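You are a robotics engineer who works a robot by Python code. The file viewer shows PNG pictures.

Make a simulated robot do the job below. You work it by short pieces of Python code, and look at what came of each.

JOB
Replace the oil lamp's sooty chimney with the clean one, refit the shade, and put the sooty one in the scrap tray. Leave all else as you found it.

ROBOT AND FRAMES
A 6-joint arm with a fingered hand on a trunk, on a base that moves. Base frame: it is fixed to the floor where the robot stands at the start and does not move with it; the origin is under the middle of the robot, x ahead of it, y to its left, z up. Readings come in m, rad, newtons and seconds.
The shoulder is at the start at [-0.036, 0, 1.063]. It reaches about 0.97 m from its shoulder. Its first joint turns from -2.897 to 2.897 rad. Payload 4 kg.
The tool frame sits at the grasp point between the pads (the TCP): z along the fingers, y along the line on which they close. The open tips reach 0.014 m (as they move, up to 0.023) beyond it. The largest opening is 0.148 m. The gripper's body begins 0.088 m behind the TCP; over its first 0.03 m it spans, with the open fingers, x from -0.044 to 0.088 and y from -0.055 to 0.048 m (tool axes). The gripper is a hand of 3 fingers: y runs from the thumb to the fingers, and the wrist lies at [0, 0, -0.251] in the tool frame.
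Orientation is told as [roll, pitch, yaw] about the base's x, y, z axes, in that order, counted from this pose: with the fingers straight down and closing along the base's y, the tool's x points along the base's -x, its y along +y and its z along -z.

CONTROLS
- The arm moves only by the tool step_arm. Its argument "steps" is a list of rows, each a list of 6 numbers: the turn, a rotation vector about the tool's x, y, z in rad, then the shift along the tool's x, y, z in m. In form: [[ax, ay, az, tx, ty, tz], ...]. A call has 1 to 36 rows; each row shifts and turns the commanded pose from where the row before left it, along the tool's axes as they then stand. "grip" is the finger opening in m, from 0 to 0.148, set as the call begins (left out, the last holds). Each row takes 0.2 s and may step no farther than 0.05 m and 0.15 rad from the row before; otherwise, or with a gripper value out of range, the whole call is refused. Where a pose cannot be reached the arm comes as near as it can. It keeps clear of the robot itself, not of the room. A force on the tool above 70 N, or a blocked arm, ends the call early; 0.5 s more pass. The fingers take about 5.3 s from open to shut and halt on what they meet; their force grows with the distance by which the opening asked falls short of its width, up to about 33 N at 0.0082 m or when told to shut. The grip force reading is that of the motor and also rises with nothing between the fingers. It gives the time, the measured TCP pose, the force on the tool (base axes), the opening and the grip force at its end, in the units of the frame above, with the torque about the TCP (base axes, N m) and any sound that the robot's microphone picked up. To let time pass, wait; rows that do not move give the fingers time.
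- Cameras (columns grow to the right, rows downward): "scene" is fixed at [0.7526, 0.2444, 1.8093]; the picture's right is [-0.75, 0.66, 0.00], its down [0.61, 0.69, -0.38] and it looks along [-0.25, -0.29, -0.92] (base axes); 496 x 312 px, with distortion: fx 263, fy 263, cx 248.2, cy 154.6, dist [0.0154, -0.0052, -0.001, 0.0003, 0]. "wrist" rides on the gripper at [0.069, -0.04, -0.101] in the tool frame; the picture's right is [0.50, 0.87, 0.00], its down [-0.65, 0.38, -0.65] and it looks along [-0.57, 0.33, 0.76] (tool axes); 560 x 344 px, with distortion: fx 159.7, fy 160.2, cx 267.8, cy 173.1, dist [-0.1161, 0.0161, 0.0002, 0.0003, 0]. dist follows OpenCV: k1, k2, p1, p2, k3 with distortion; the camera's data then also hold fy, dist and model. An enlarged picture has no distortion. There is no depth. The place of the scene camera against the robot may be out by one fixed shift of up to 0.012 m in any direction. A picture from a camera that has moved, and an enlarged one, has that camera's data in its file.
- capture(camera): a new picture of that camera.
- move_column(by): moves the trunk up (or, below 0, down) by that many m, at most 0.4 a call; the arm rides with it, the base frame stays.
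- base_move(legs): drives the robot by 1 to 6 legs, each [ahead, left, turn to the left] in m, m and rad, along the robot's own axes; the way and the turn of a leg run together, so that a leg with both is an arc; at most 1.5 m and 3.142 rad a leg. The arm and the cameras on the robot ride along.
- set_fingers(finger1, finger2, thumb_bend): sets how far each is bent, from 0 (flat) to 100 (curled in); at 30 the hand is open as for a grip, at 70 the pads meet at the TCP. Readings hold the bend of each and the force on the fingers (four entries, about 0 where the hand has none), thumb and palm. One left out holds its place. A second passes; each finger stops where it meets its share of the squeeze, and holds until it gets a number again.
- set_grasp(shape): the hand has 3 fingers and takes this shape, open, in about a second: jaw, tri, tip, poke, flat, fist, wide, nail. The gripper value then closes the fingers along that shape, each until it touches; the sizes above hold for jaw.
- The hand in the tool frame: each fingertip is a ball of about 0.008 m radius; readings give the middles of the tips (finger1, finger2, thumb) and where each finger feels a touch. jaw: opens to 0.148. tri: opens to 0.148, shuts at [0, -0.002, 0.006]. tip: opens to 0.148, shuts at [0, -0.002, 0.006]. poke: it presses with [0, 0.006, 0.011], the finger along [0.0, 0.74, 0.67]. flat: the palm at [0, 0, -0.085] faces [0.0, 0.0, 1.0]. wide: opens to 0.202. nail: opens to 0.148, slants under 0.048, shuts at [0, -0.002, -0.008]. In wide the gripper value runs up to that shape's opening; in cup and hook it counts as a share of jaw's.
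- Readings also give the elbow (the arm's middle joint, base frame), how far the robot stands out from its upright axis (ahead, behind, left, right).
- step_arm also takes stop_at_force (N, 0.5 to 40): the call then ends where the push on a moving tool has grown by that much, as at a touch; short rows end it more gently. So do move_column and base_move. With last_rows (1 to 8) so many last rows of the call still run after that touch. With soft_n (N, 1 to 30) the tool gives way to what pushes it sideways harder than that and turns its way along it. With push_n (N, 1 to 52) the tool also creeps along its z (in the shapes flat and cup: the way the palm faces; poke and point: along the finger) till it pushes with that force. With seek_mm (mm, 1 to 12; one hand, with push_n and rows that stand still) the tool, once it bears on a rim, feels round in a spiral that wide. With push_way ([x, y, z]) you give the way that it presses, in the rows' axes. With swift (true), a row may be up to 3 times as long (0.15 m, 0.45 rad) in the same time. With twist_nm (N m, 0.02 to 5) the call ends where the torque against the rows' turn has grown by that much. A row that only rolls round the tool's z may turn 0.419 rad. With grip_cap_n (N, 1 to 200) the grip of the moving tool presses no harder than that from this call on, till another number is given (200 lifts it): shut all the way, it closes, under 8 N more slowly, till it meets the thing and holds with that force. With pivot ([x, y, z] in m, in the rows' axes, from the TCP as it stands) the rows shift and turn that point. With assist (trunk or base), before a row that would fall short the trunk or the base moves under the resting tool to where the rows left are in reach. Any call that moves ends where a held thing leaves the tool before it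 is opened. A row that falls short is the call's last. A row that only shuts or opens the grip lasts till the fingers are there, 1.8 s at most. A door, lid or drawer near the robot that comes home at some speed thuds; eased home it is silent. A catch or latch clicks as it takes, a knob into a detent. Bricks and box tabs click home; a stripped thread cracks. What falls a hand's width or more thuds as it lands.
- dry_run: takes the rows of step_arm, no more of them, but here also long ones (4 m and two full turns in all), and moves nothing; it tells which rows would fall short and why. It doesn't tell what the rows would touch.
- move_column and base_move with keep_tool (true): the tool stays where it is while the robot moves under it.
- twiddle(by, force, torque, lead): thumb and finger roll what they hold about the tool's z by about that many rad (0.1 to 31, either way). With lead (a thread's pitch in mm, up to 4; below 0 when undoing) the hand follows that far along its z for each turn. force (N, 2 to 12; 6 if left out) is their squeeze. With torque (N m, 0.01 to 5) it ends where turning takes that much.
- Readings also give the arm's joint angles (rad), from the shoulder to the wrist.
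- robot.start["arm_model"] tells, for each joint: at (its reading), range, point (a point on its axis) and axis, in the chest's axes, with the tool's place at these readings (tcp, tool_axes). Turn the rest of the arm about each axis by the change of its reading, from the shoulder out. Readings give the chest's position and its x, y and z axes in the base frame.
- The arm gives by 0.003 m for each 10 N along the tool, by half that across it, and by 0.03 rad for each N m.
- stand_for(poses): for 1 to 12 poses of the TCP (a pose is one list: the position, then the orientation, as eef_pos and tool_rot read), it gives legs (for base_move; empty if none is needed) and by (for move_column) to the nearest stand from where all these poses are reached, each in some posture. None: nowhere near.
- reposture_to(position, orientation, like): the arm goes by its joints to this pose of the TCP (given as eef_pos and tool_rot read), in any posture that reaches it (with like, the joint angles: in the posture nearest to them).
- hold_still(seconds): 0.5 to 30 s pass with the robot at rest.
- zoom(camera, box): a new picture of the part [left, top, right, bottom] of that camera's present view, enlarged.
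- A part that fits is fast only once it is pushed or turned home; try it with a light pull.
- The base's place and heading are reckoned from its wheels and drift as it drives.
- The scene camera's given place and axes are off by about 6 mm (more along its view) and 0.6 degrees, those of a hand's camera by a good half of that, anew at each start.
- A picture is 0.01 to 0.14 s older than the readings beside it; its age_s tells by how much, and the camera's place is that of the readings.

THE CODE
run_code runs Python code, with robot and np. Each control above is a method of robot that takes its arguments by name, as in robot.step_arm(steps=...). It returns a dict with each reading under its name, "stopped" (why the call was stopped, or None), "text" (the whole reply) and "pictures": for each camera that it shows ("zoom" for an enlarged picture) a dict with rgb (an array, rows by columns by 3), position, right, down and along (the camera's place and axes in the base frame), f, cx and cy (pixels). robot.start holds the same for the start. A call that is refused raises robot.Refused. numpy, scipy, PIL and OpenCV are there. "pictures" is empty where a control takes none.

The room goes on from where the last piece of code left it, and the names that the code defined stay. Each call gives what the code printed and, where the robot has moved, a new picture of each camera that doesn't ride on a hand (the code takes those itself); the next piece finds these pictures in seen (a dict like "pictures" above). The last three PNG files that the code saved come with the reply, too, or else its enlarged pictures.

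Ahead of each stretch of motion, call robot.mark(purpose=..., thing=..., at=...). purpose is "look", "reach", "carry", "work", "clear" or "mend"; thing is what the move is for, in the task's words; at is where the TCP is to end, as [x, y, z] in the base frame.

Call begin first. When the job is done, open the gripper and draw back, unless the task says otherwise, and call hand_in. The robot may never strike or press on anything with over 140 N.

Request:
begin()

```text
The code runs in /workdir/runs/start0.
t: 0.0
eef_pos: [0.3196, -0.2444, 1.2033]
tool_rot: [0.001, 0.0, 0.0]
force: [0.1, -0.1, -0.2]
moment: [0.02, -0.02, 0.02]
width: 0.1478
grip_force: 0.1
shape: jaw
bend: [30.0, 30.0, 30.0]
finger forces: [0.1, 0.0, 0.0, 0.0, 0.0, 0.1]
fingertips: [[0.0712, 0.0407, 0.006], [-0.0709, 0.0411, 0.0061], [-0.0003, -0.0819, 0.006]]
joint angles: [0.714, -0.016, 0.0, 1.489, 0.113, 1.536, -2.281]
elbow: [0.0533, -0.0225, 1.4288]
trunk travel left (down, up): [-0.216, 0.101]
robot x, y, heading: [0.0011, 0.0033, -0.001]
stands out: [0.401, 0.305, 0.341, 0.335]
chest position: [-0.0656, -0.0007, 1.0688]
chest axes: [[0.9849, 0.0, -0.1728], [0.0, 1.0, 0.0], [0.1728, 0.0, 0.9849]]
at 0 s; pictures: scene
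```

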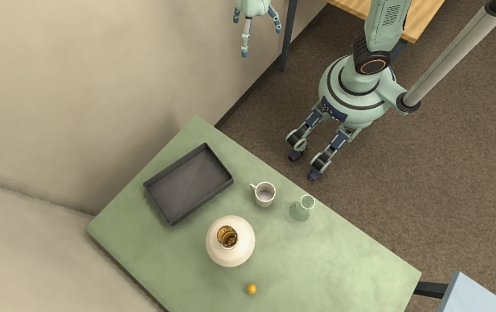

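```python
import json
print({k:(v if k!='pictures' else list(v.keys())) for k,v in robot.start.items()})
from PIL import Image
def save(p,name): Image.fromarray(np.asarray(p['rgb']).astype(np.uint8)).save(name)
z1=robot.zoom(camera='scene',box=[190,200,274,284])
z2=robot.zoom(camera='scene',box=[240,165,330,235])
z3=robot.zoom(camera='scene',box=[120,110,340,312])
print(z1['text'])
for z in (z1,z2,z3):
    p=z['pictures']['zoom']; print({k:(v if k!='rgb' else v.shape) for k,v in p.items()})
```

```text
{'stopped': None, 'text': 't: 0.0\neef_pos: [0.3196, -0.2444, 1.2033]\ntool_rot: [0.001, 0.0, 0.0]\nforce: [0.1, -0.1, -0.2]\nmoment: [0.02, -0.02, 0.02]\nwidth: 0.1478\ngrip_force: 0.1\nshape: jaw\nbend: [30.0, 30.0, 30.0]\nfinger forces: [0.1, 0.0, 0.0, 0.0, 0.0, 0.1]\nfingertips: [[0.0712, 0.0407, 0.006], [-0.0709, 0.0411, 0.0061], [-0.0003, -0.0819, 0.006]]\njoint angles: [0.714, -0.016, 0.0, 1.489, 0.113, 1.536, -2.281]\nelbow: [0.0533, -0.0225, 1.4288]\ntrunk travel left (down, up): [-0.216, 0.101]\nrobot x, y, heading: [0.0011, 0.0033, -0.001]\nstands out: [0.401, 0.305, 0.341, 0.335]\nchest position: [-0.0656, -0.0007, 1.0688]\nchest axes: [[0.9849, 0.0, -0.1728], [0.0, 1.0, 0.0], [0.1728, 0.0, 0.9849]]', 't': 0.0, 'eef_pos': [0.3196, -0.2444, 1.2033], 'tool_rot': [0.001, 0.0, 0.0], 'force': [0.1, -0.1, -0.2], 'moment': [0.02, -0.02, 0.02], 'width': 0.1478, 'grip_force': 0.1, 'shape': 'jaw', 'bend': [30.0, 30.0, 30.0], 'finger forces': [0.1, 0.0, 0.0, 0.0, 0.0, 0.1], 'fingertips': [[0.0712, 0.0407, 0.006], [-0.0709, 0.0411, 0.0061], [-0.0003, -0.0819, 0.006]], 'joint angles': [0.714, -0.016, 0.0, 1.489, 0.113, 1.536, -2.281], 'elbow': [0.0533, -0.0225, 1.4288], 'trunk travel left (down, up)': [-0.216, 0.101], 'robot x, y, heading': [0.0011, 0.0033, -0.001], 'stands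 out': [0.401, 0.305, 0.341, 0.335], 'chest position': [-0.0656, -0.0007, 1.0688], 'chest axes': [[0.9849, 0.0, -0.1728], [0.0, 1.0, 0.0], [0.1728, 0.0, 0.9849]], 'pictures': ['scene', 'wrist'], 'arm_model': {'at': [0.71384, -0.01518, 0.0, 1.48894, 0.11362, 1.53589, -2.28132], 'range': [[-2.86234, 2.86234], [-1.46608, 2.05949], [0.0, 0.0], [0.03491, 2.56563], [-2.86234, 2.86234], [-2.00713, 2.00713], [-3.00197, 3.00197]], 'point': [[0.03, 0.0, -0.1675], [0.03, 0.0, 0.0], [0.0287, 0.0011, 0.1123], [0.0544, -0.0212, 0.3749], [0.1349, -0.0908, 0.4235], [0.3117, -0.244, 0.4463], [0.3238, -0.244, 0.3773]], 'axis': [[0.0, 0.0, -1.0], [0.6547, 0.7559, 0.0], [0.0, 0.0, 0.0], [0.6547, 0.7559, 0.0], [0.7523, -0.6517, 0.0969], [0.6422, 0.7582, 0.1128], [0.1732, -0.0002, -0.9849]], 'slides': [False, False, False, False, False, False, False], 'tcp': [0.3551, -0.244, 0.1994], 'tool_axes': [[-0.9849, -0.0002, -0.1732], [-0.0002, 1.0, -0.0002], [0.1732, -0.0002, -0.9849]]}}
3.72 times; it has an f, cx and cy of its own
{'position': array([0.7526, 0.2444, 1.8093]), 'right': array([-0.75  ,  0.6615,  0.    ]), 'down': array([ 0.611 ,  0.6927, -0.3832]), 'along': array([-0.2535, -0.2874, -0.9237]), 'f': 979.1, 'cx': 308.1, 'cy': -169.3, 'age_s': 0.115, 'rgb': (312, 496, 3)}
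{'position': array([0.7526, 0.2444, 1.8093]), 'right': array([-0.75  ,  0.6615,  0.    ]), 'down': array([ 0.611 ,  0.6927, -0.3832]), 'along': array([-0.2535, -0.2874, -0.9237]), 'f': 1171.6, 'cx': 84.2, 'cy': -46.3, 'age_s': 0.115, 'rgb': (312, 496, 3)}
{'position': array([0.7526, 0.2444, 1.8093]), 'right': array([-0.75  ,  0.6615,  0.    ]), 'down': array([ 0.611 ,  0.6927, -0.3832]), 'along': array([-0.2535, -0.2874, -0.9237]), 'f': 406.7, 'cx': 276.0, 'cy': 68.8, 'age_s': 0.115, 'rgb': (312, 496, 3)}
at 0 s; pictures: 002_zoom.png, 003_zoom.png, 004_zoom.png
```

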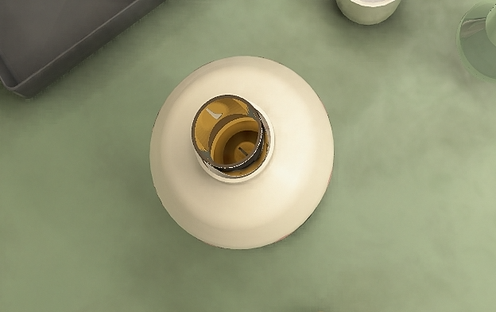

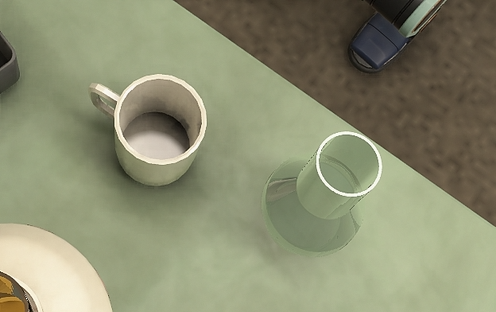

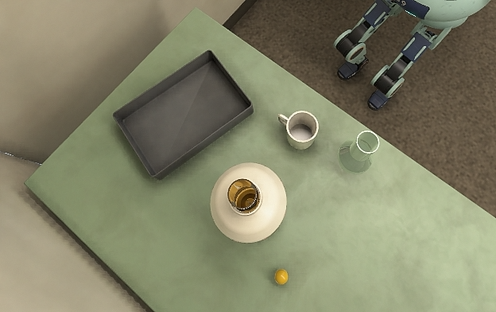

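```python
w=robot.capture(camera='wrist')
W0=w['pictures']['wrist']; print({k:(v if k!='rgb' else v.shape) for k,v in W0.items()})
S0=robot.capture(camera='scene')['pictures']['scene']; print({k:(v if k!='rgb' else v.shape) for k,v in S0.items()})
Image.fromarray(W0['rgb']).resize((1120,688),Image.LANCZOS).save('w0.png')
Image.fromarray(S0['rgb']).resize((1488,936),Image.LANCZOS).save('s0.png')
```

```text
{'position': array([ 0.2504, -0.2846,  1.3031]), 'right': array([-5.004e-01,  8.658e-01, -1.000e-04]), 'down': array([0.6542, 0.3783, 0.6549]), 'along': array([ 0.5671,  0.3277, -0.7557]), 'f': 159.7, 'cx': 267.8, 'cy': 173.1, 'fy': 160.2, 'dist': array([-0.1161,  0.0161,  0.0002,  0.0003,  0.    ]), 'model': 'radial', 'age_s': 0.114, 'rgb': (344, 560, 3)}
{'position': array([0.7526, 0.2444, 1.8093]), 'right': array([-0.75  ,  0.6615,  0.    ]), 'down': array([ 0.611 ,  0.6927, -0.3832]), 'along': array([-0.2535, -0.2874, -0.9237]), 'f': 263.0, 'cx': 248.2, 'cy': 154.6, 'fy': 263.0, 'dist': array([ 0.0154, -0.0052, -0.001 ,  0.0003,  0.    ]), 'model': 'radial', 'age_s': 0.115, 'rgb': (312, 496, 3)}
at 0 s; pictures: w0.png, s0.png
```

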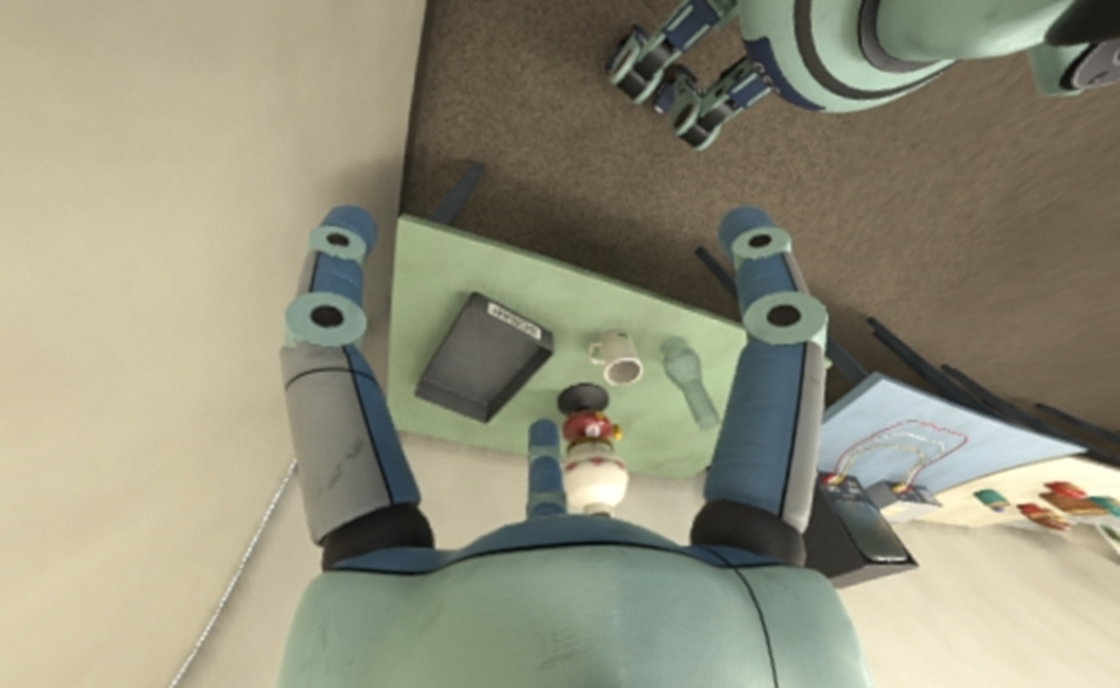

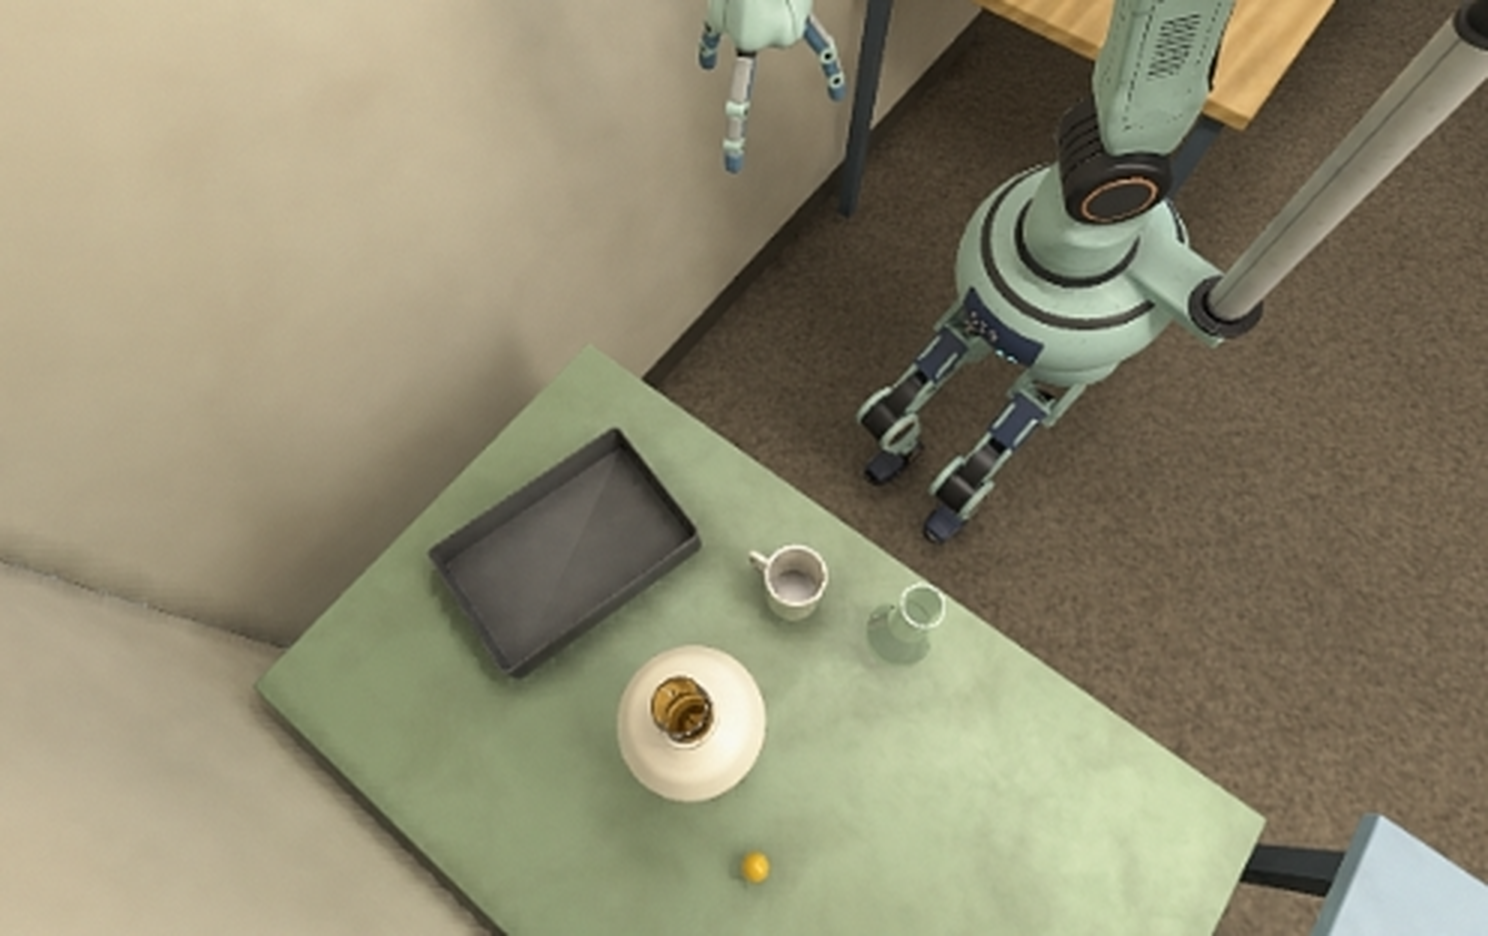

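```python
def Z(cam,box,name=None,scale=2,rot=False):
    p=robot.zoom(camera=cam,box=box)['pictures']['zoom']
    if name:
        im=Image.fromarray(p['rgb']); im=im.resize((im.width*scale,im.height*scale),Image.BICUBIC)
        if rot: im=im.rotate(180)
        im.save(name)
    return p
Wa=Z('wrist',[255,180,345,270],'a.png')
Wb=Z('wrist',[290,155,380,225],'b.png')
Wc=Z('wrist',[190,95,400,260],'c.png')
for p in (Wa,Wb,Wc): print({k:(v if k!='rgb' else v.shape) for k,v in p.items()})
```

```text
{'position': array([ 0.2504, -0.2846,  1.3031]), 'right': array([-5.004e-01,  8.658e-01, -1.000e-04]), 'down': array([0.6542, 0.3783, 0.6549]), 'along': array([ 0.5671,  0.3277, -0.7557]), 'f': 564.3, 'cx': 156.7, 'cy': -24.5, 'age_s': 0.114, 'rgb': (344, 560, 3)}
{'position': array([ 0.2504, -0.2846,  1.3031]), 'right': array([-5.004e-01,  8.658e-01, -1.000e-04]), 'down': array([0.6542, 0.3783, 0.6549]), 'along': array([ 0.5671,  0.3277, -0.7557]), 'f': 731.3, 'cx': -47.9, 'cy': 88.0, 'age_s': 0.114, 'rgb': (344, 560, 3)}
{'position': array([ 0.2504, -0.2846,  1.3031]), 'right': array([-5.004e-01,  8.658e-01, -1.000e-04]), 'down': array([0.6542, 0.3783, 0.6549]), 'along': array([ 0.5671,  0.3277, -0.7557]), 'f': 294.6, 'cx': 218.1, 'cy': 162.0, 'age_s': 0.114, 'rgb': (344, 560, 3)}
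at 0 s; pictures: a.png, b.png, c.png
```

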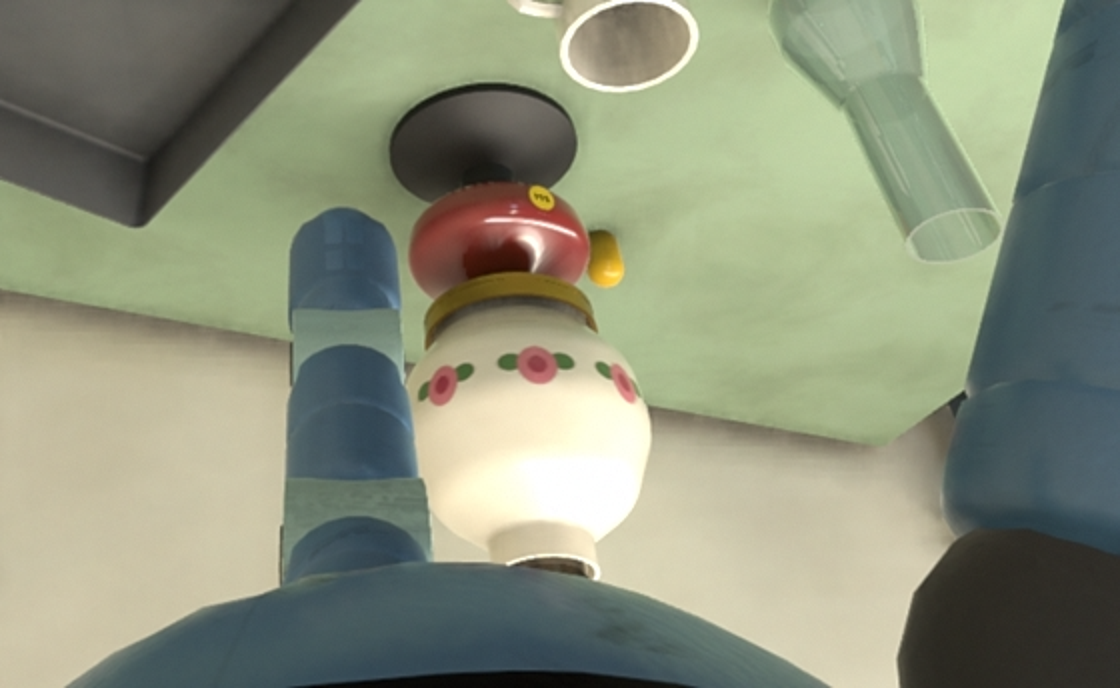

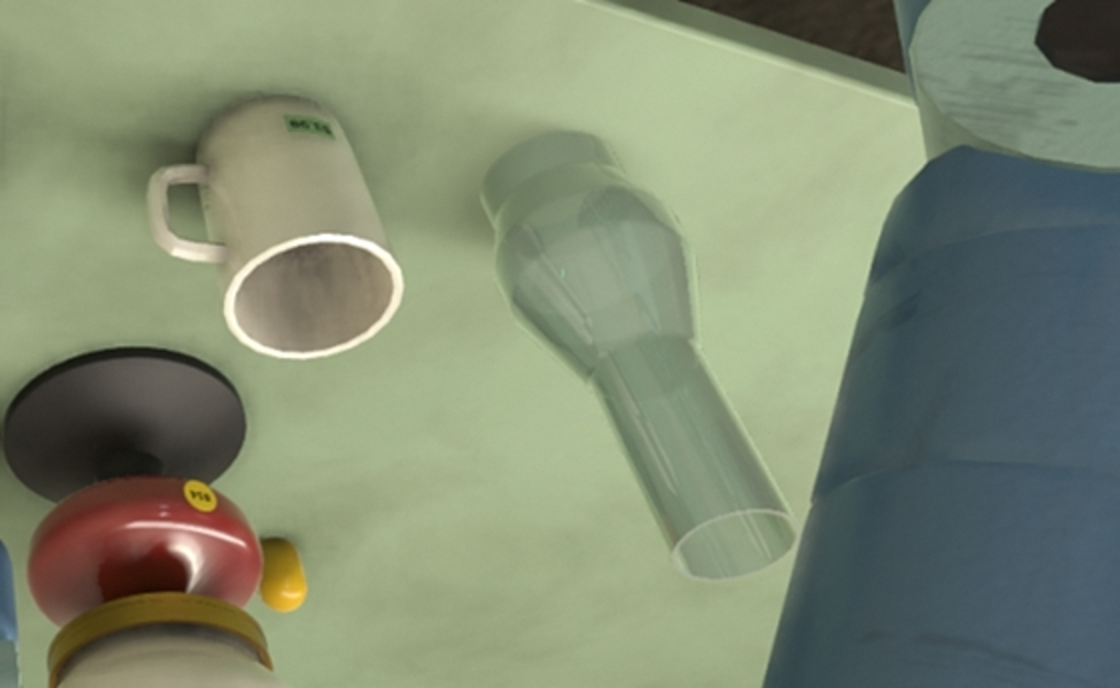

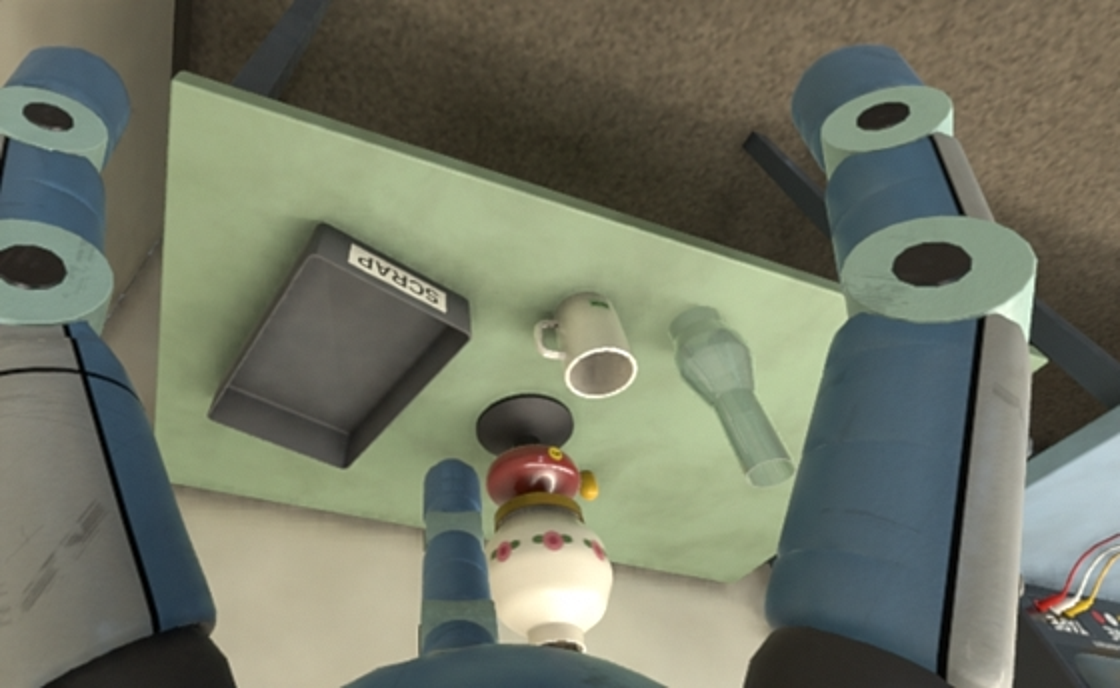

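```python
import cv2
from scipy.spatial.transform import Rotation as Rot
from scipy.optimize import least_squares
def ray(p,u,v):
    if 'dist' in p:
        K=np.array([[p['f'],0,p['cx']],[0,p.get('fy',p['f']),p['cy']],[0,0,1]])
        x,y=cv2.undistortPointsIter(np.array([[[u,v]]],float),K,np.array(p['dist']),None,None,(3,100,1e-9))[0,0]
    else: x=(u-p['cx'])/p['f']; y=(v-p['cy'])/p['f']
    d=x*p['right']+y*p['down']+p['along']; return d/np.linalg.norm(d)
def proj(p,X):
    X=np.atleast_2d(X)-p['position']
    c=np.stack([X@p['right'],X@p['down'],X@p['along']],1)
    if 'dist' in p:
        K=np.array([[p['f'],0,p['cx']],[0,p.get('fy',p['f']),p['cy']],[0,0,1]])
        return cv2.projectPoints(c,np.zeros(3),np.zeros(3),K,np.array(p['dist']))[0][:,0]
    return np.stack([c[:,0]/c[:,2]*p['f']+p['cx'],c[:,1]/c[:,2]*p['f']+p['cy']],1)
def tri(*obs):
    A=np.zeros((3,3));b=np.zeros(3)
    for p,u,v in obs:
        d=ray(p,u,v);M=np.eye(3)-np.outer(d,d);A+=M;b+=M@p['position']
    X=np.linalg.solve(A,b)
    return X.round(4),[round(float(np.linalg.norm(np.cross(X-p['position'],ray(p,u,v)))),4) for p,u,v in obs]
def onz(p,u,v,z):
    d=ray(p,u,v);return (p['position']+d*(z-p['position'][2])/d[2]).round(4)
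Sa=Z('scene',[200,212,260,270],'a.png')
Sb=Z('scene',[275,183,330,235],'b.png')
Sc=Z('scene',[130,105,290,235],'c.png')
for p in (Sa,Sb,Sc): print({k:(v if k!='rgb' else v.shape) for k,v in p.items() if k in('f','cx','cy')})
```

```text
{'f': 1417.6, 'cx': 345.8, 'cy': -309.5}
{'f': 1577.7, 'cx': -77.4, 'cy': -170.4}
{'f': 631.1, 'cx': 339.2, 'cy': 118.7}
at 0 s; pictures: a.png, b.png, c.png
```

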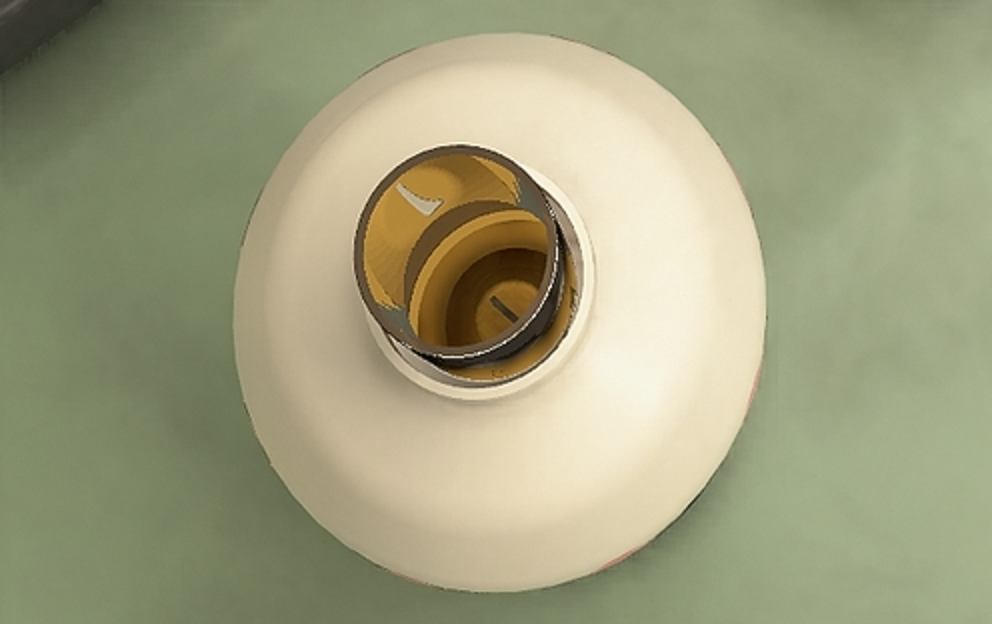

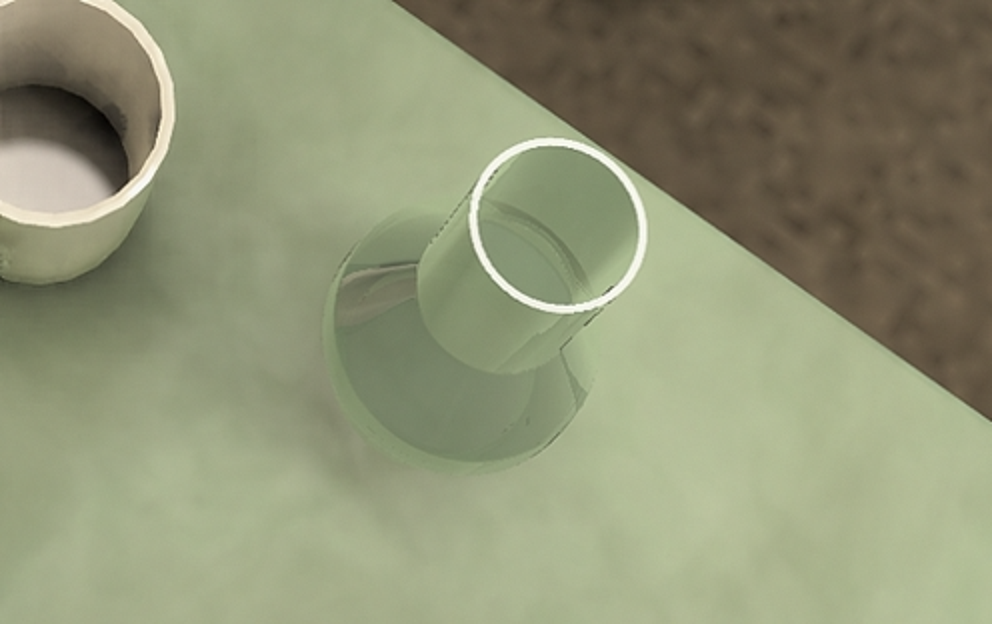

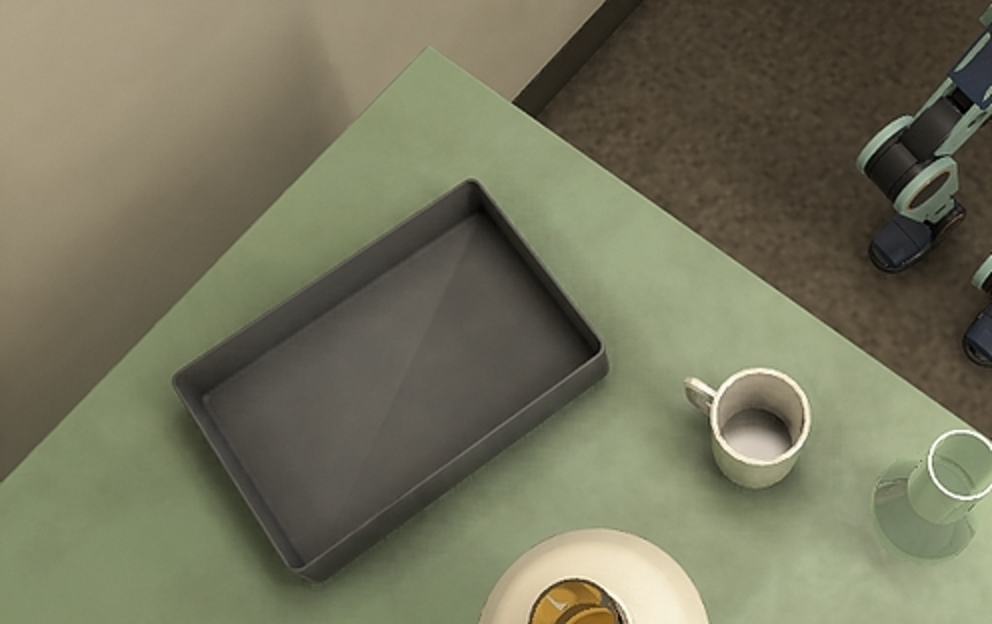

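```python
def o(p,U,V,s=2): return (p,(U+0.5)/s-0.5,(V+0.5)/s-0.5)
print('table corner',tri(o(Sc,430,46),o(Wc,173,80)))
print('tray c1',tri(o(Sc,473,179),o(Wc,311,254)))
print('tray c2',tri(o(Sc,605,347),o(Wc,471,337)))
print('tray c3',tri(o(Sc,299,573),o(Wc,345,468)))
print('tray c4',tri(o(Sc,172,380),o(Wc,208,416)))
print('mug rim',tri(o(Sc,761,416),o(Wb,314,296)))
print('clean top',tri(o(Sb,558,226),o(Wb,733,545)))
print('shade top',tri(o(Sa,478,281),o(Wa,552,572)))
print('lemon',tri((S0,251.5,289),o(Wa,604,260)))
```

```text
table corner (array([ 0.5163, -0.3914,  0.7691]), [0.0066, 0.0066])
tray c1 (array([ 0.5832, -0.2241,  0.8302]), [0.0067, 0.0067])
tray c2 (array([ 0.5968, -0.0336,  0.8304]), [0.0072, 0.0072])
tray c3 (array([ 0.8855, -0.0521,  0.8272]), [0.0075, 0.0075])
tray c4 (array([ 0.8733, -0.2438,  0.8271]), [0.0054, 0.0054])
mug rim (array([0.5481, 0.098 , 0.8615]), [0.0065, 0.0065])
clean top (array([0.4953, 0.2291, 0.975 ]), [0.0069, 0.0069])
shade top (array([0.7523, 0.1581, 1.0602]), [0.0028, 0.0028])
lemon (array([0.8017, 0.308 , 0.7841]), [0.0061, 0.0061])
at 0 s; pictures: none, as the robot has not moved
```

```python
R0=np.diag([-1.,1,-1])
def toolR(rpy): return Rot.from_euler('xyz',rpy).as_matrix()@R0
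st=robot.start
def tips(r): return np.array(r['eef_pos'])+np.array(r['fingertips'])@toolR(r['tool_rot']).T
from PIL import ImageDraw
def show(p,name,pts=(),curves=(),scale=2,rot=False):
    im=Image.fromarray(p['rgb']); im=im.resize((im.width*scale,im.height*scale),Image.BICUBIC); d=ImageDraw.Draw(im)
    for X in pts:
        u,v=(proj(p,X)[0]+0.5)*scale-0.5; d.line([u-5,v,u+5,v],fill='red'); d.line([u,v-5,u,v+5],fill='red')
    for C in curves:
        q=(proj(p,C)+0.5)*scale-0.5
        for u,v in q: d.ellipse([u-0.7,v-0.7,u+0.7,v+0.7],fill='red')
    if rot: im=im.rotate(180)
    im.save(name)
def circ(x,y,z,r,n=48):
    a=np.linspace(0,2*np.pi,n,endpoint=False); return np.stack([x+r*np.cos(a),y+r*np.sin(a),z+0*a],1)
Sh=Z('scene',[225,0,290,62])
show(Sh,'a.png',tips(st))
show(W0,'b.png',tips(st))
Sr=Z('scene',[270,0,496,200]); show(Sr,'c.png')
print(tips(st))
for uv in [(197,115),(422,273),(85.5,229)]: print(onz(S0,*uv,0.77))
for z in (1.05,1.15,1.26):
    print(z,robot.stand_for(poses=[[0.752,0.158,z,0,0,0]]))
```

```text
[[ 0.2484     -0.20369402  1.1973407 ]
 [ 0.3905     -0.20329392  1.1972411 ]
 [ 0.3199     -0.32629396  1.1972181 ]]
[ 0.5132 -0.3798  0.77  ]
[0.3047 0.6777 0.77  ]
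[ 1.1359 -0.2586  0.77  ]
1.05 {'stopped': None, 'text': 'legs: [[0.225, 0.0, 0.0]]\nby: 0.1', 'legs': [[0.225, 0.0, 0.0]], 'by': 0.1, 'pictures': {}}
1.15 {'stopped': None, 'text': 'legs: [[0.225, 0.15, 0.0]]\nby: 0.1', 'legs': [[0.225, 0.15, 0.0]], 'by': 0.1, 'pictures': {}}
1.26 {'stopped': None, 'text': 'legs: [[0.3, 0.075, 0.0]]\nby: 0.1', 'legs': [[0.3, 0.075, 0.0]], 'by': 0.1, 'pictures': {}}
at 0 s; pictures: scene, a.png, b.png, c.png
```

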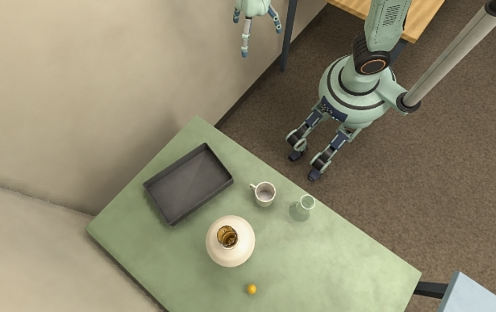

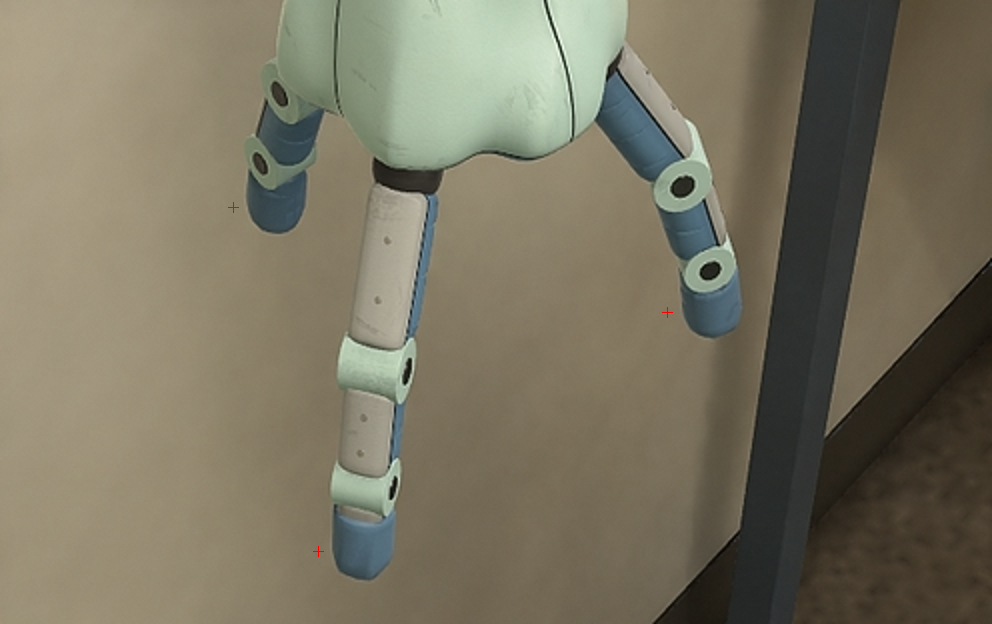

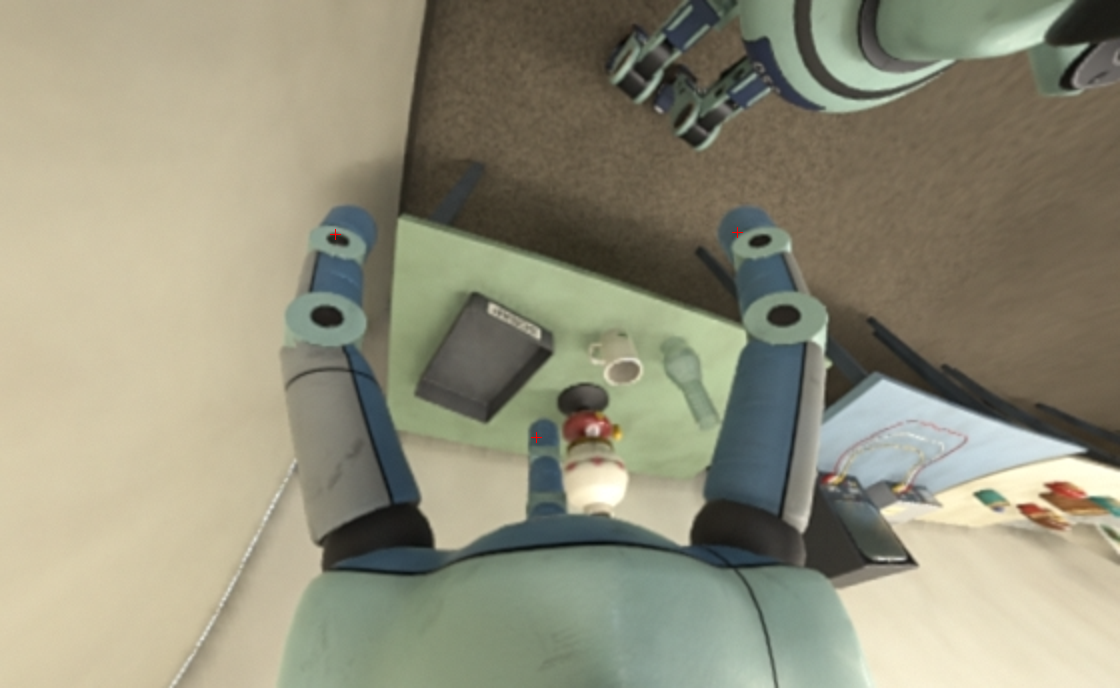

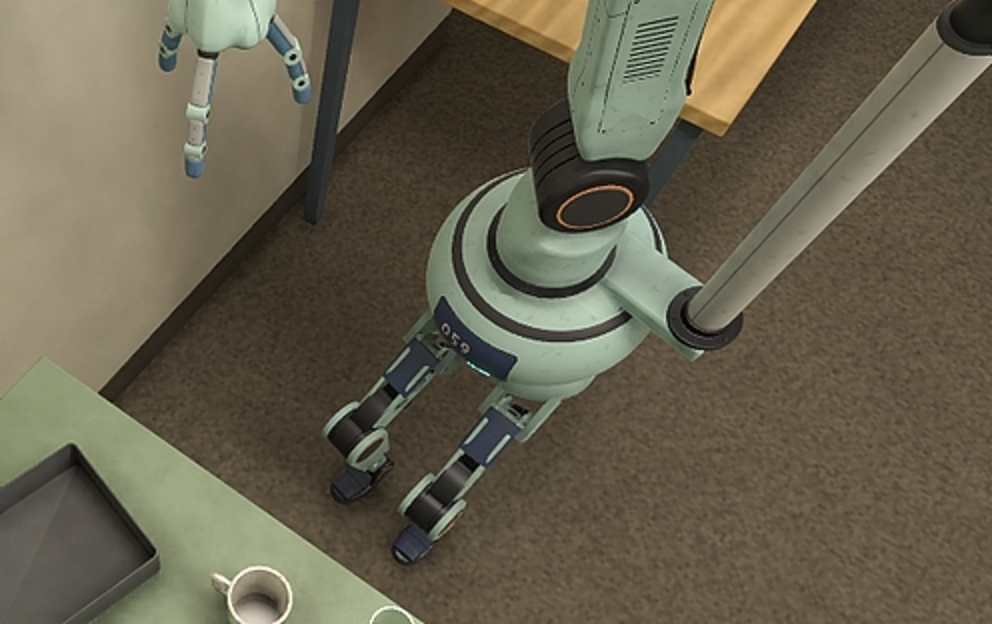

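```python
P=[[0.752,0.158,1.05,0,0,0],[0.752,0.158,1.26,0,0,0],[0.495,0.229,0.96,0,0,0],[0.495,0.229,1.15,0,0,0],[0.73,-0.135,0.97,0,0,0],[0.73,-0.135,1.1,0,0,0],[0.63,0.38,0.90,0,0,0]]
print(robot.stand_for(poses=P)['text'])
Wl1=Z('wrist',[265,185,325,243],'a.png')
Wl2=Z('wrist',[268,212,328,270],'b.png')
Wk=Z('wrist',[315,162,375,220],'c.png')
def pose(r): return np.array(r['eef_pos']),toolR(r['tool_rot'])
def rows_to(p0,Ra,way):
    rows=[]
    for p1,Rb in way:
        rows.append(list(Rot.from_matrix(Ra.T@Rb).as_rotvec())+list(Ra.T@(np.array(p1)-p0))); p0,Ra=np.array(p1),Rb
    return [[float(x) for x in r] for r in rows]
p0,Ra=pose(st)
for x in (0.45,0.5,0.55,0.58):
    print(x,robot.dry_run(steps=rows_to(p0,Ra,[([x,0.08,1.17],R0)]))['text'])
```

```text
legs: [[0.3, 0.0, 0.0]]
by: 0.1
0.45 every row is in reach
fingertips at the last pose, as now bent (base frame): [[0.378, 0.121, 1.164], [0.52, 0.121, 1.164], [0.449, -0.002, 1.164]]
0.5 every row is in reach
fingertips at the last pose, as now bent (base frame): [[0.428, 0.121, 1.164], [0.57, 0.121, 1.164], [0.499, -0.002, 1.164]]
0.55 every row is in reach
fingertips at the last pose, as now bent (base frame): [[0.478, 0.121, 1.164], [0.62, 0.121, 1.164], [0.549, -0.002, 1.164]]
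0.58 every row is in reach
fingertips at the last pose, as now bent (base frame): [[0.508, 0.121, 1.164], [0.65, 0.121, 1.164], [0.579, -0.002, 1.164]]
at 0 s; pictures: scene, a.png, b.png, c.png
```

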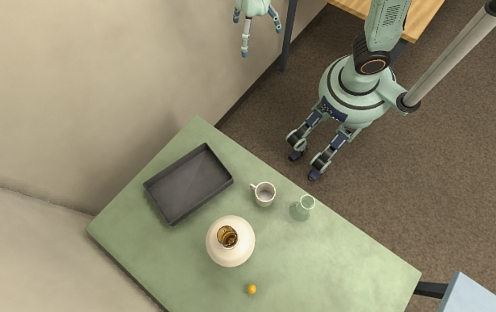

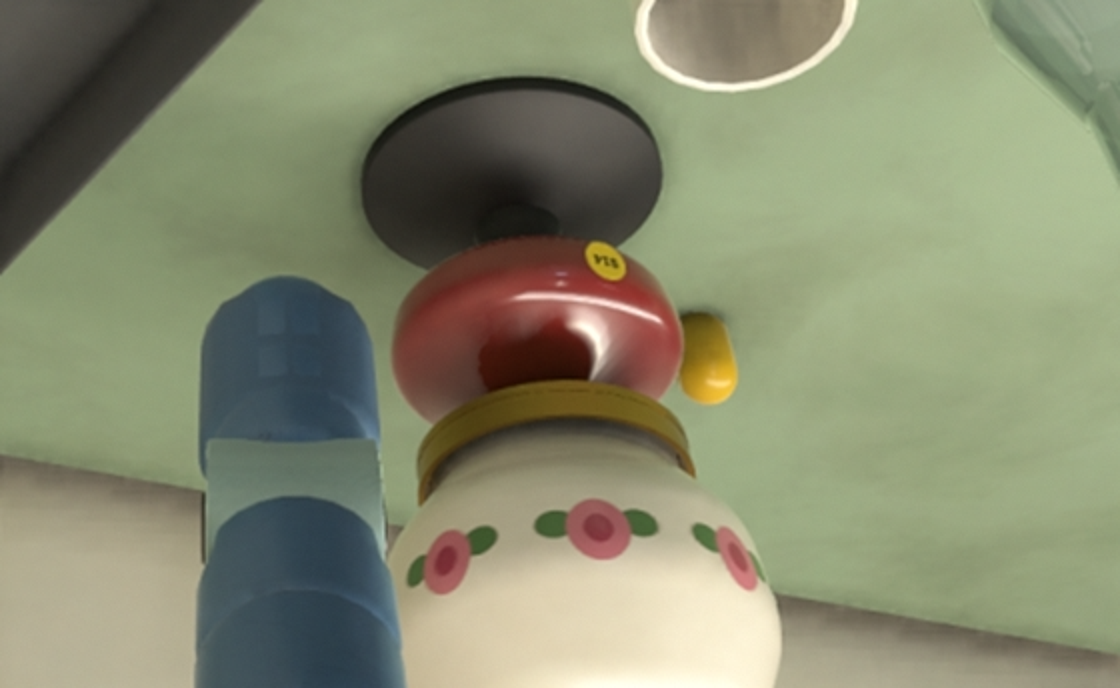

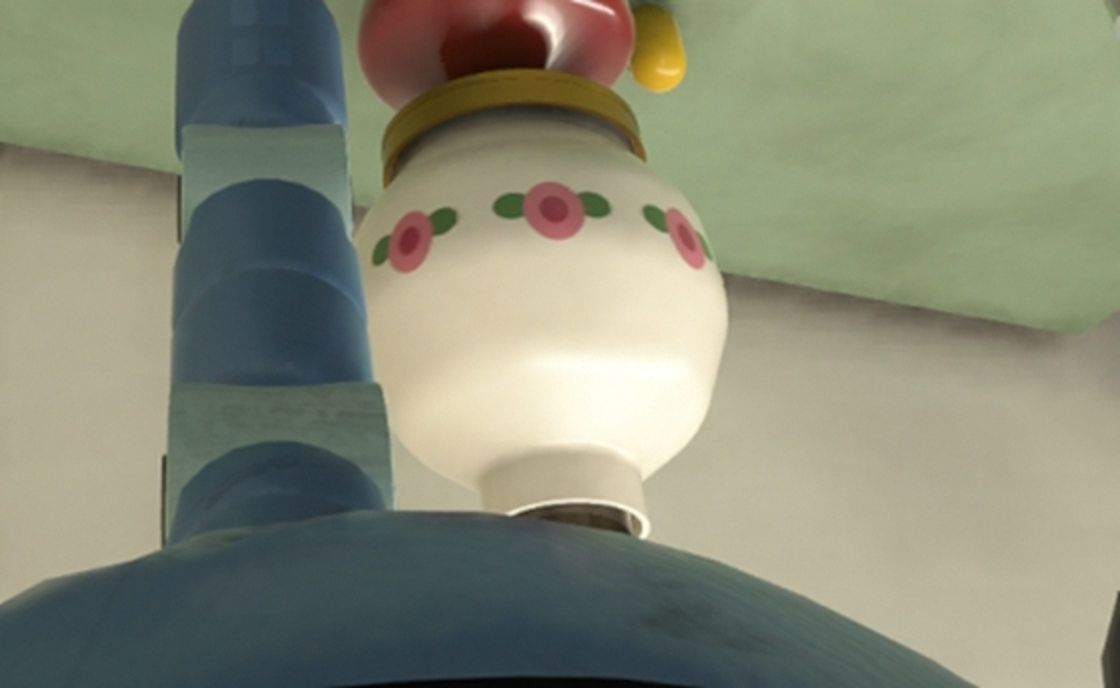

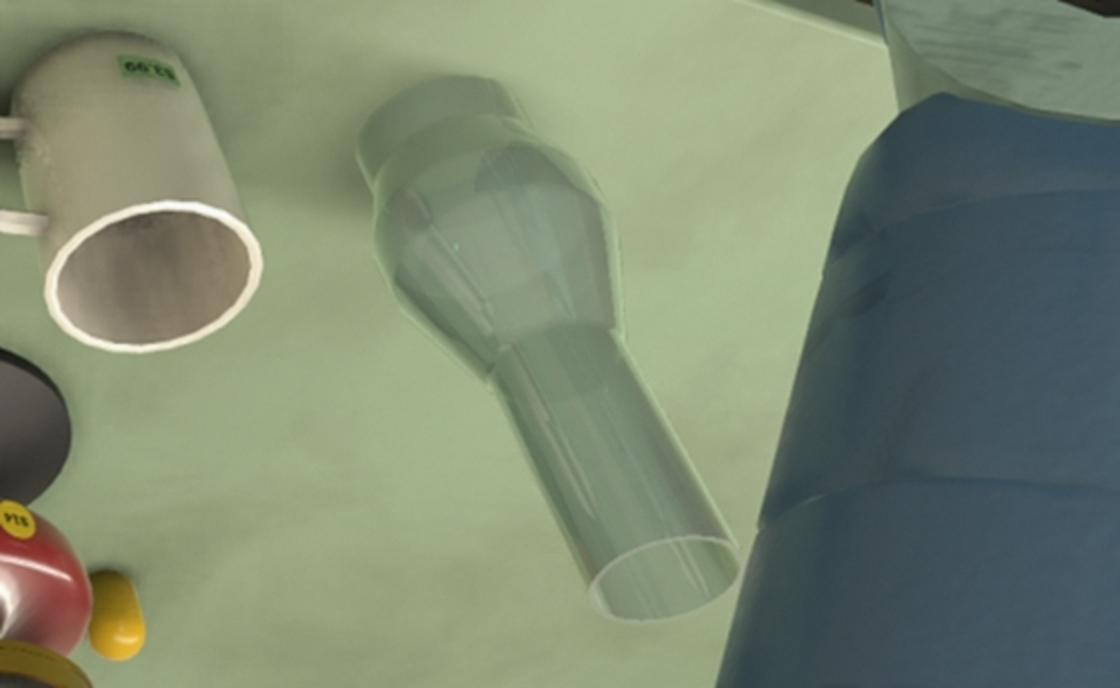

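```python
for x in (0.60,0.62,0.66,0.70):
    print(x,robot.dry_run(steps=rows_to(p0,Ra,[([x,0.08,1.17],R0)]))['text'])
robot.mark(purpose='reach',thing='shade',at=[0.752,0.155,1.056])
r=robot.move_column(by=0.1); print(r['text'])
R1=r
W1=robot.capture(camera='wrist')['pictures']['wrist']; show(W1,'a.png')
S1=robot.capture(camera='scene')['pictures']['scene']; print({k:(v if k!='rgb' else v.shape) for k,v in S1.items()})
```

```text
0.6 would fall short: row 1 (row 1: the arm is stretched; short by 0.014 m and 0.0 rad; the last pose is in reach with the trunk moved by 0.1 m; with assist the robot looks for a place from which the rows are in reach)
fingertips at the last pose, as now bent (base frame): [[0.528, 0.121, 1.164], [0.67, 0.121, 1.164], [0.599, -0.002, 1.164]]
0.62 would fall short: row 1 (row 1: joint 5 at its end (1 is at the shoulder); short by 0.043 m and 0.0 rad; the last pose is in reach with the trunk moved by 0.05 m; with assist the robot looks for a place from which the rows are in reach)
fingertips at the last pose, as now bent (base frame): [[0.548, 0.121, 1.164], [0.69, 0.121, 1.164], [0.619, -0.002, 1.164]]
0.66 would fall short: row 1 (row 1: joint 5 at its end (1 is at the shoulder); short by 0.096 m and 0.0 rad; the last pose is in reach with the trunk moved by 0.1 m; with assist the robot looks for a place from which the rows are in reach)
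fingertips at the last pose, as now bent (base frame): [[0.588, 0.121, 1.164], [0.73, 0.121, 1.164], [0.659, -0.002, 1.164]]
0.7 would fall short: row 1 (row 1: joint 5 at its end (1 is at the shoulder); short by 0.145 m and 0.0 rad; no clear posture reaches the last pose from here; it does with the base 0.2 m ahead and 0.0 to the left; with assist the robot looks for a place from which the rows are in reach)
fingertips at the last pose, as now bent (base frame): [[0.628, 0.121, 1.164], [0.77, 0.121, 1.164], [0.699, -0.002, 1.164]]
t: 1.8
eef_pos: [0.3185, -0.2441, 1.3019]
tool_rot: [0.001, -0.002, 0.0]
force: [-0.6, -0.7, 0.8]
moment: [-0.04, -0.05, 0.03]
width: 0.1478
grip_force: 0.0
shape: jaw
bend: [30.0, 30.0, 30.0]
finger forces: [0.1, 0.1, 0.0, 0.1, 0.0, 0.0]
fingertips: [[0.0712, 0.0407, 0.006], [-0.0709, 0.0411, 0.0061], [-0.0003, -0.0819, 0.006]]
joint angles: [0.688, 0.002, 0.0, 1.587, 0.045, 1.499, -2.26]
elbow: [0.0486, -0.0264, 1.5421]
trunk travel left (down, up): [-0.316, 0.001]
robot x, y, heading: [0.0012, 0.0033, -0.001]
stands out: [0.4, 0.26, 0.341, 0.335]
chest position: [-0.0364, 0.0003, 1.1705]
chest axes: [[0.9976, 0.0, -0.0686], [0.0, 1.0, 0.0], [0.0686, 0.0, 0.9976]]
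{'position': array([0.7526, 0.2444, 1.8093]), 'right': array([-0.75  ,  0.6615,  0.    ]), 'down': array([ 0.611 ,  0.6927, -0.3832]), 'along': array([-0.2535, -0.2874, -0.9237]), 'f': 263.0, 'cx': 248.2, 'cy': 154.6, 'fy': 263.0, 'dist': array([ 0.0154, -0.0052, -0.001 ,  0.0003,  0.    ]), 'model': 'radial', 'age_s': 0.121, 'rgb': (312, 496, 3)}
at 2 s; pictures: scene, a.png
```

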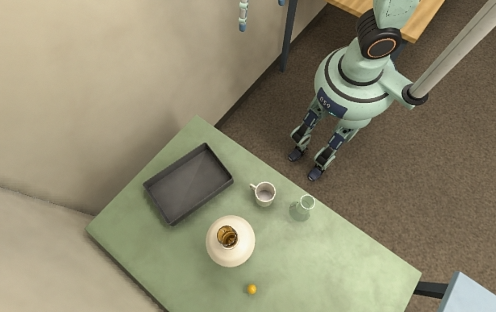

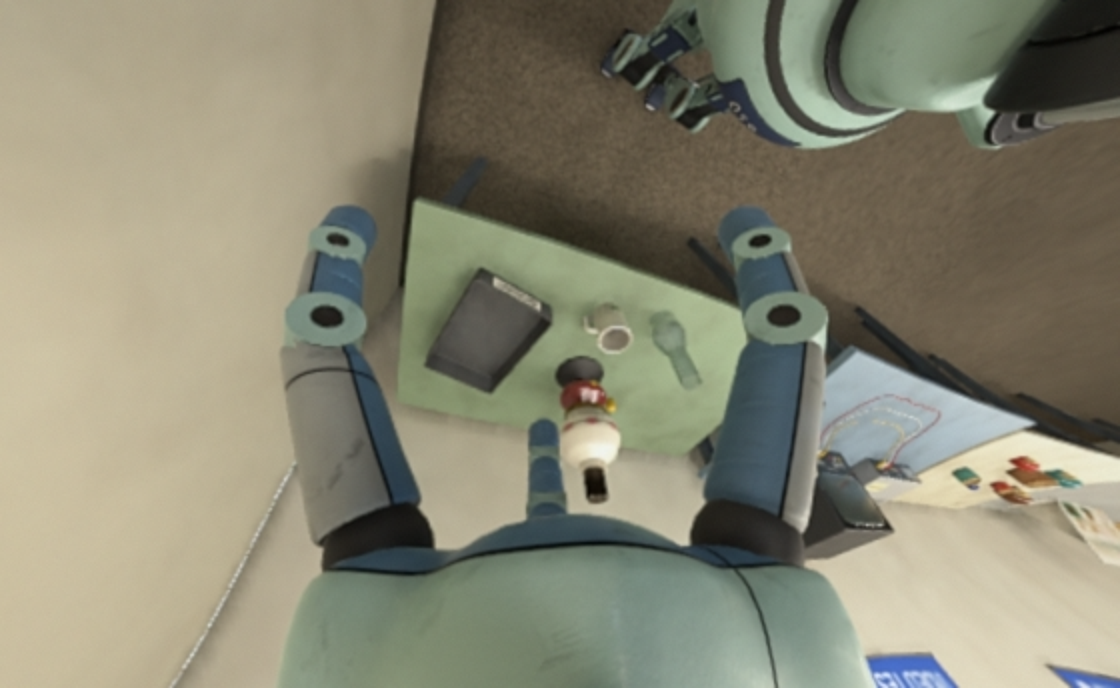

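```python
W1a=Z('wrist',[266,200,326,258],'a.png')
W1b=Z('wrist',[290,142,360,200],'b.png')
W1c=Z('wrist',[195,92,330,205],'c.png')
p0,Ra=pose(R1)
for z in (1.25,1.28,1.31):
  for x in (0.52,0.55,0.58,0.6):
    print(z,x,robot.dry_run(steps=rows_to(p0,Ra,[([x,0.08,z],R0)]))['text'].split('\n')[0][:120])
```

```text
1.25 0.52 every row is in reach
1.25 0.55 every row is in reach
1.25 0.58 every row is in reach
1.25 0.6 every row is in reach
1.28 0.52 every row is in reach
1.28 0.55 every row is in reach
1.28 0.58 every row is in reach
1.28 0.6 every row is in reach
1.31 0.52 every row is in reach
1.31 0.55 every row is in reach
1.31 0.58 every row is in reach
1.31 0.6 would fall short: row 1 (row 1: joint 5 at its end (1 is at the shoulder); short by 0.005 m and 0.0 rad; no clear postur
at 2 s; pictures: scene, a.png, b.png, c.png
```

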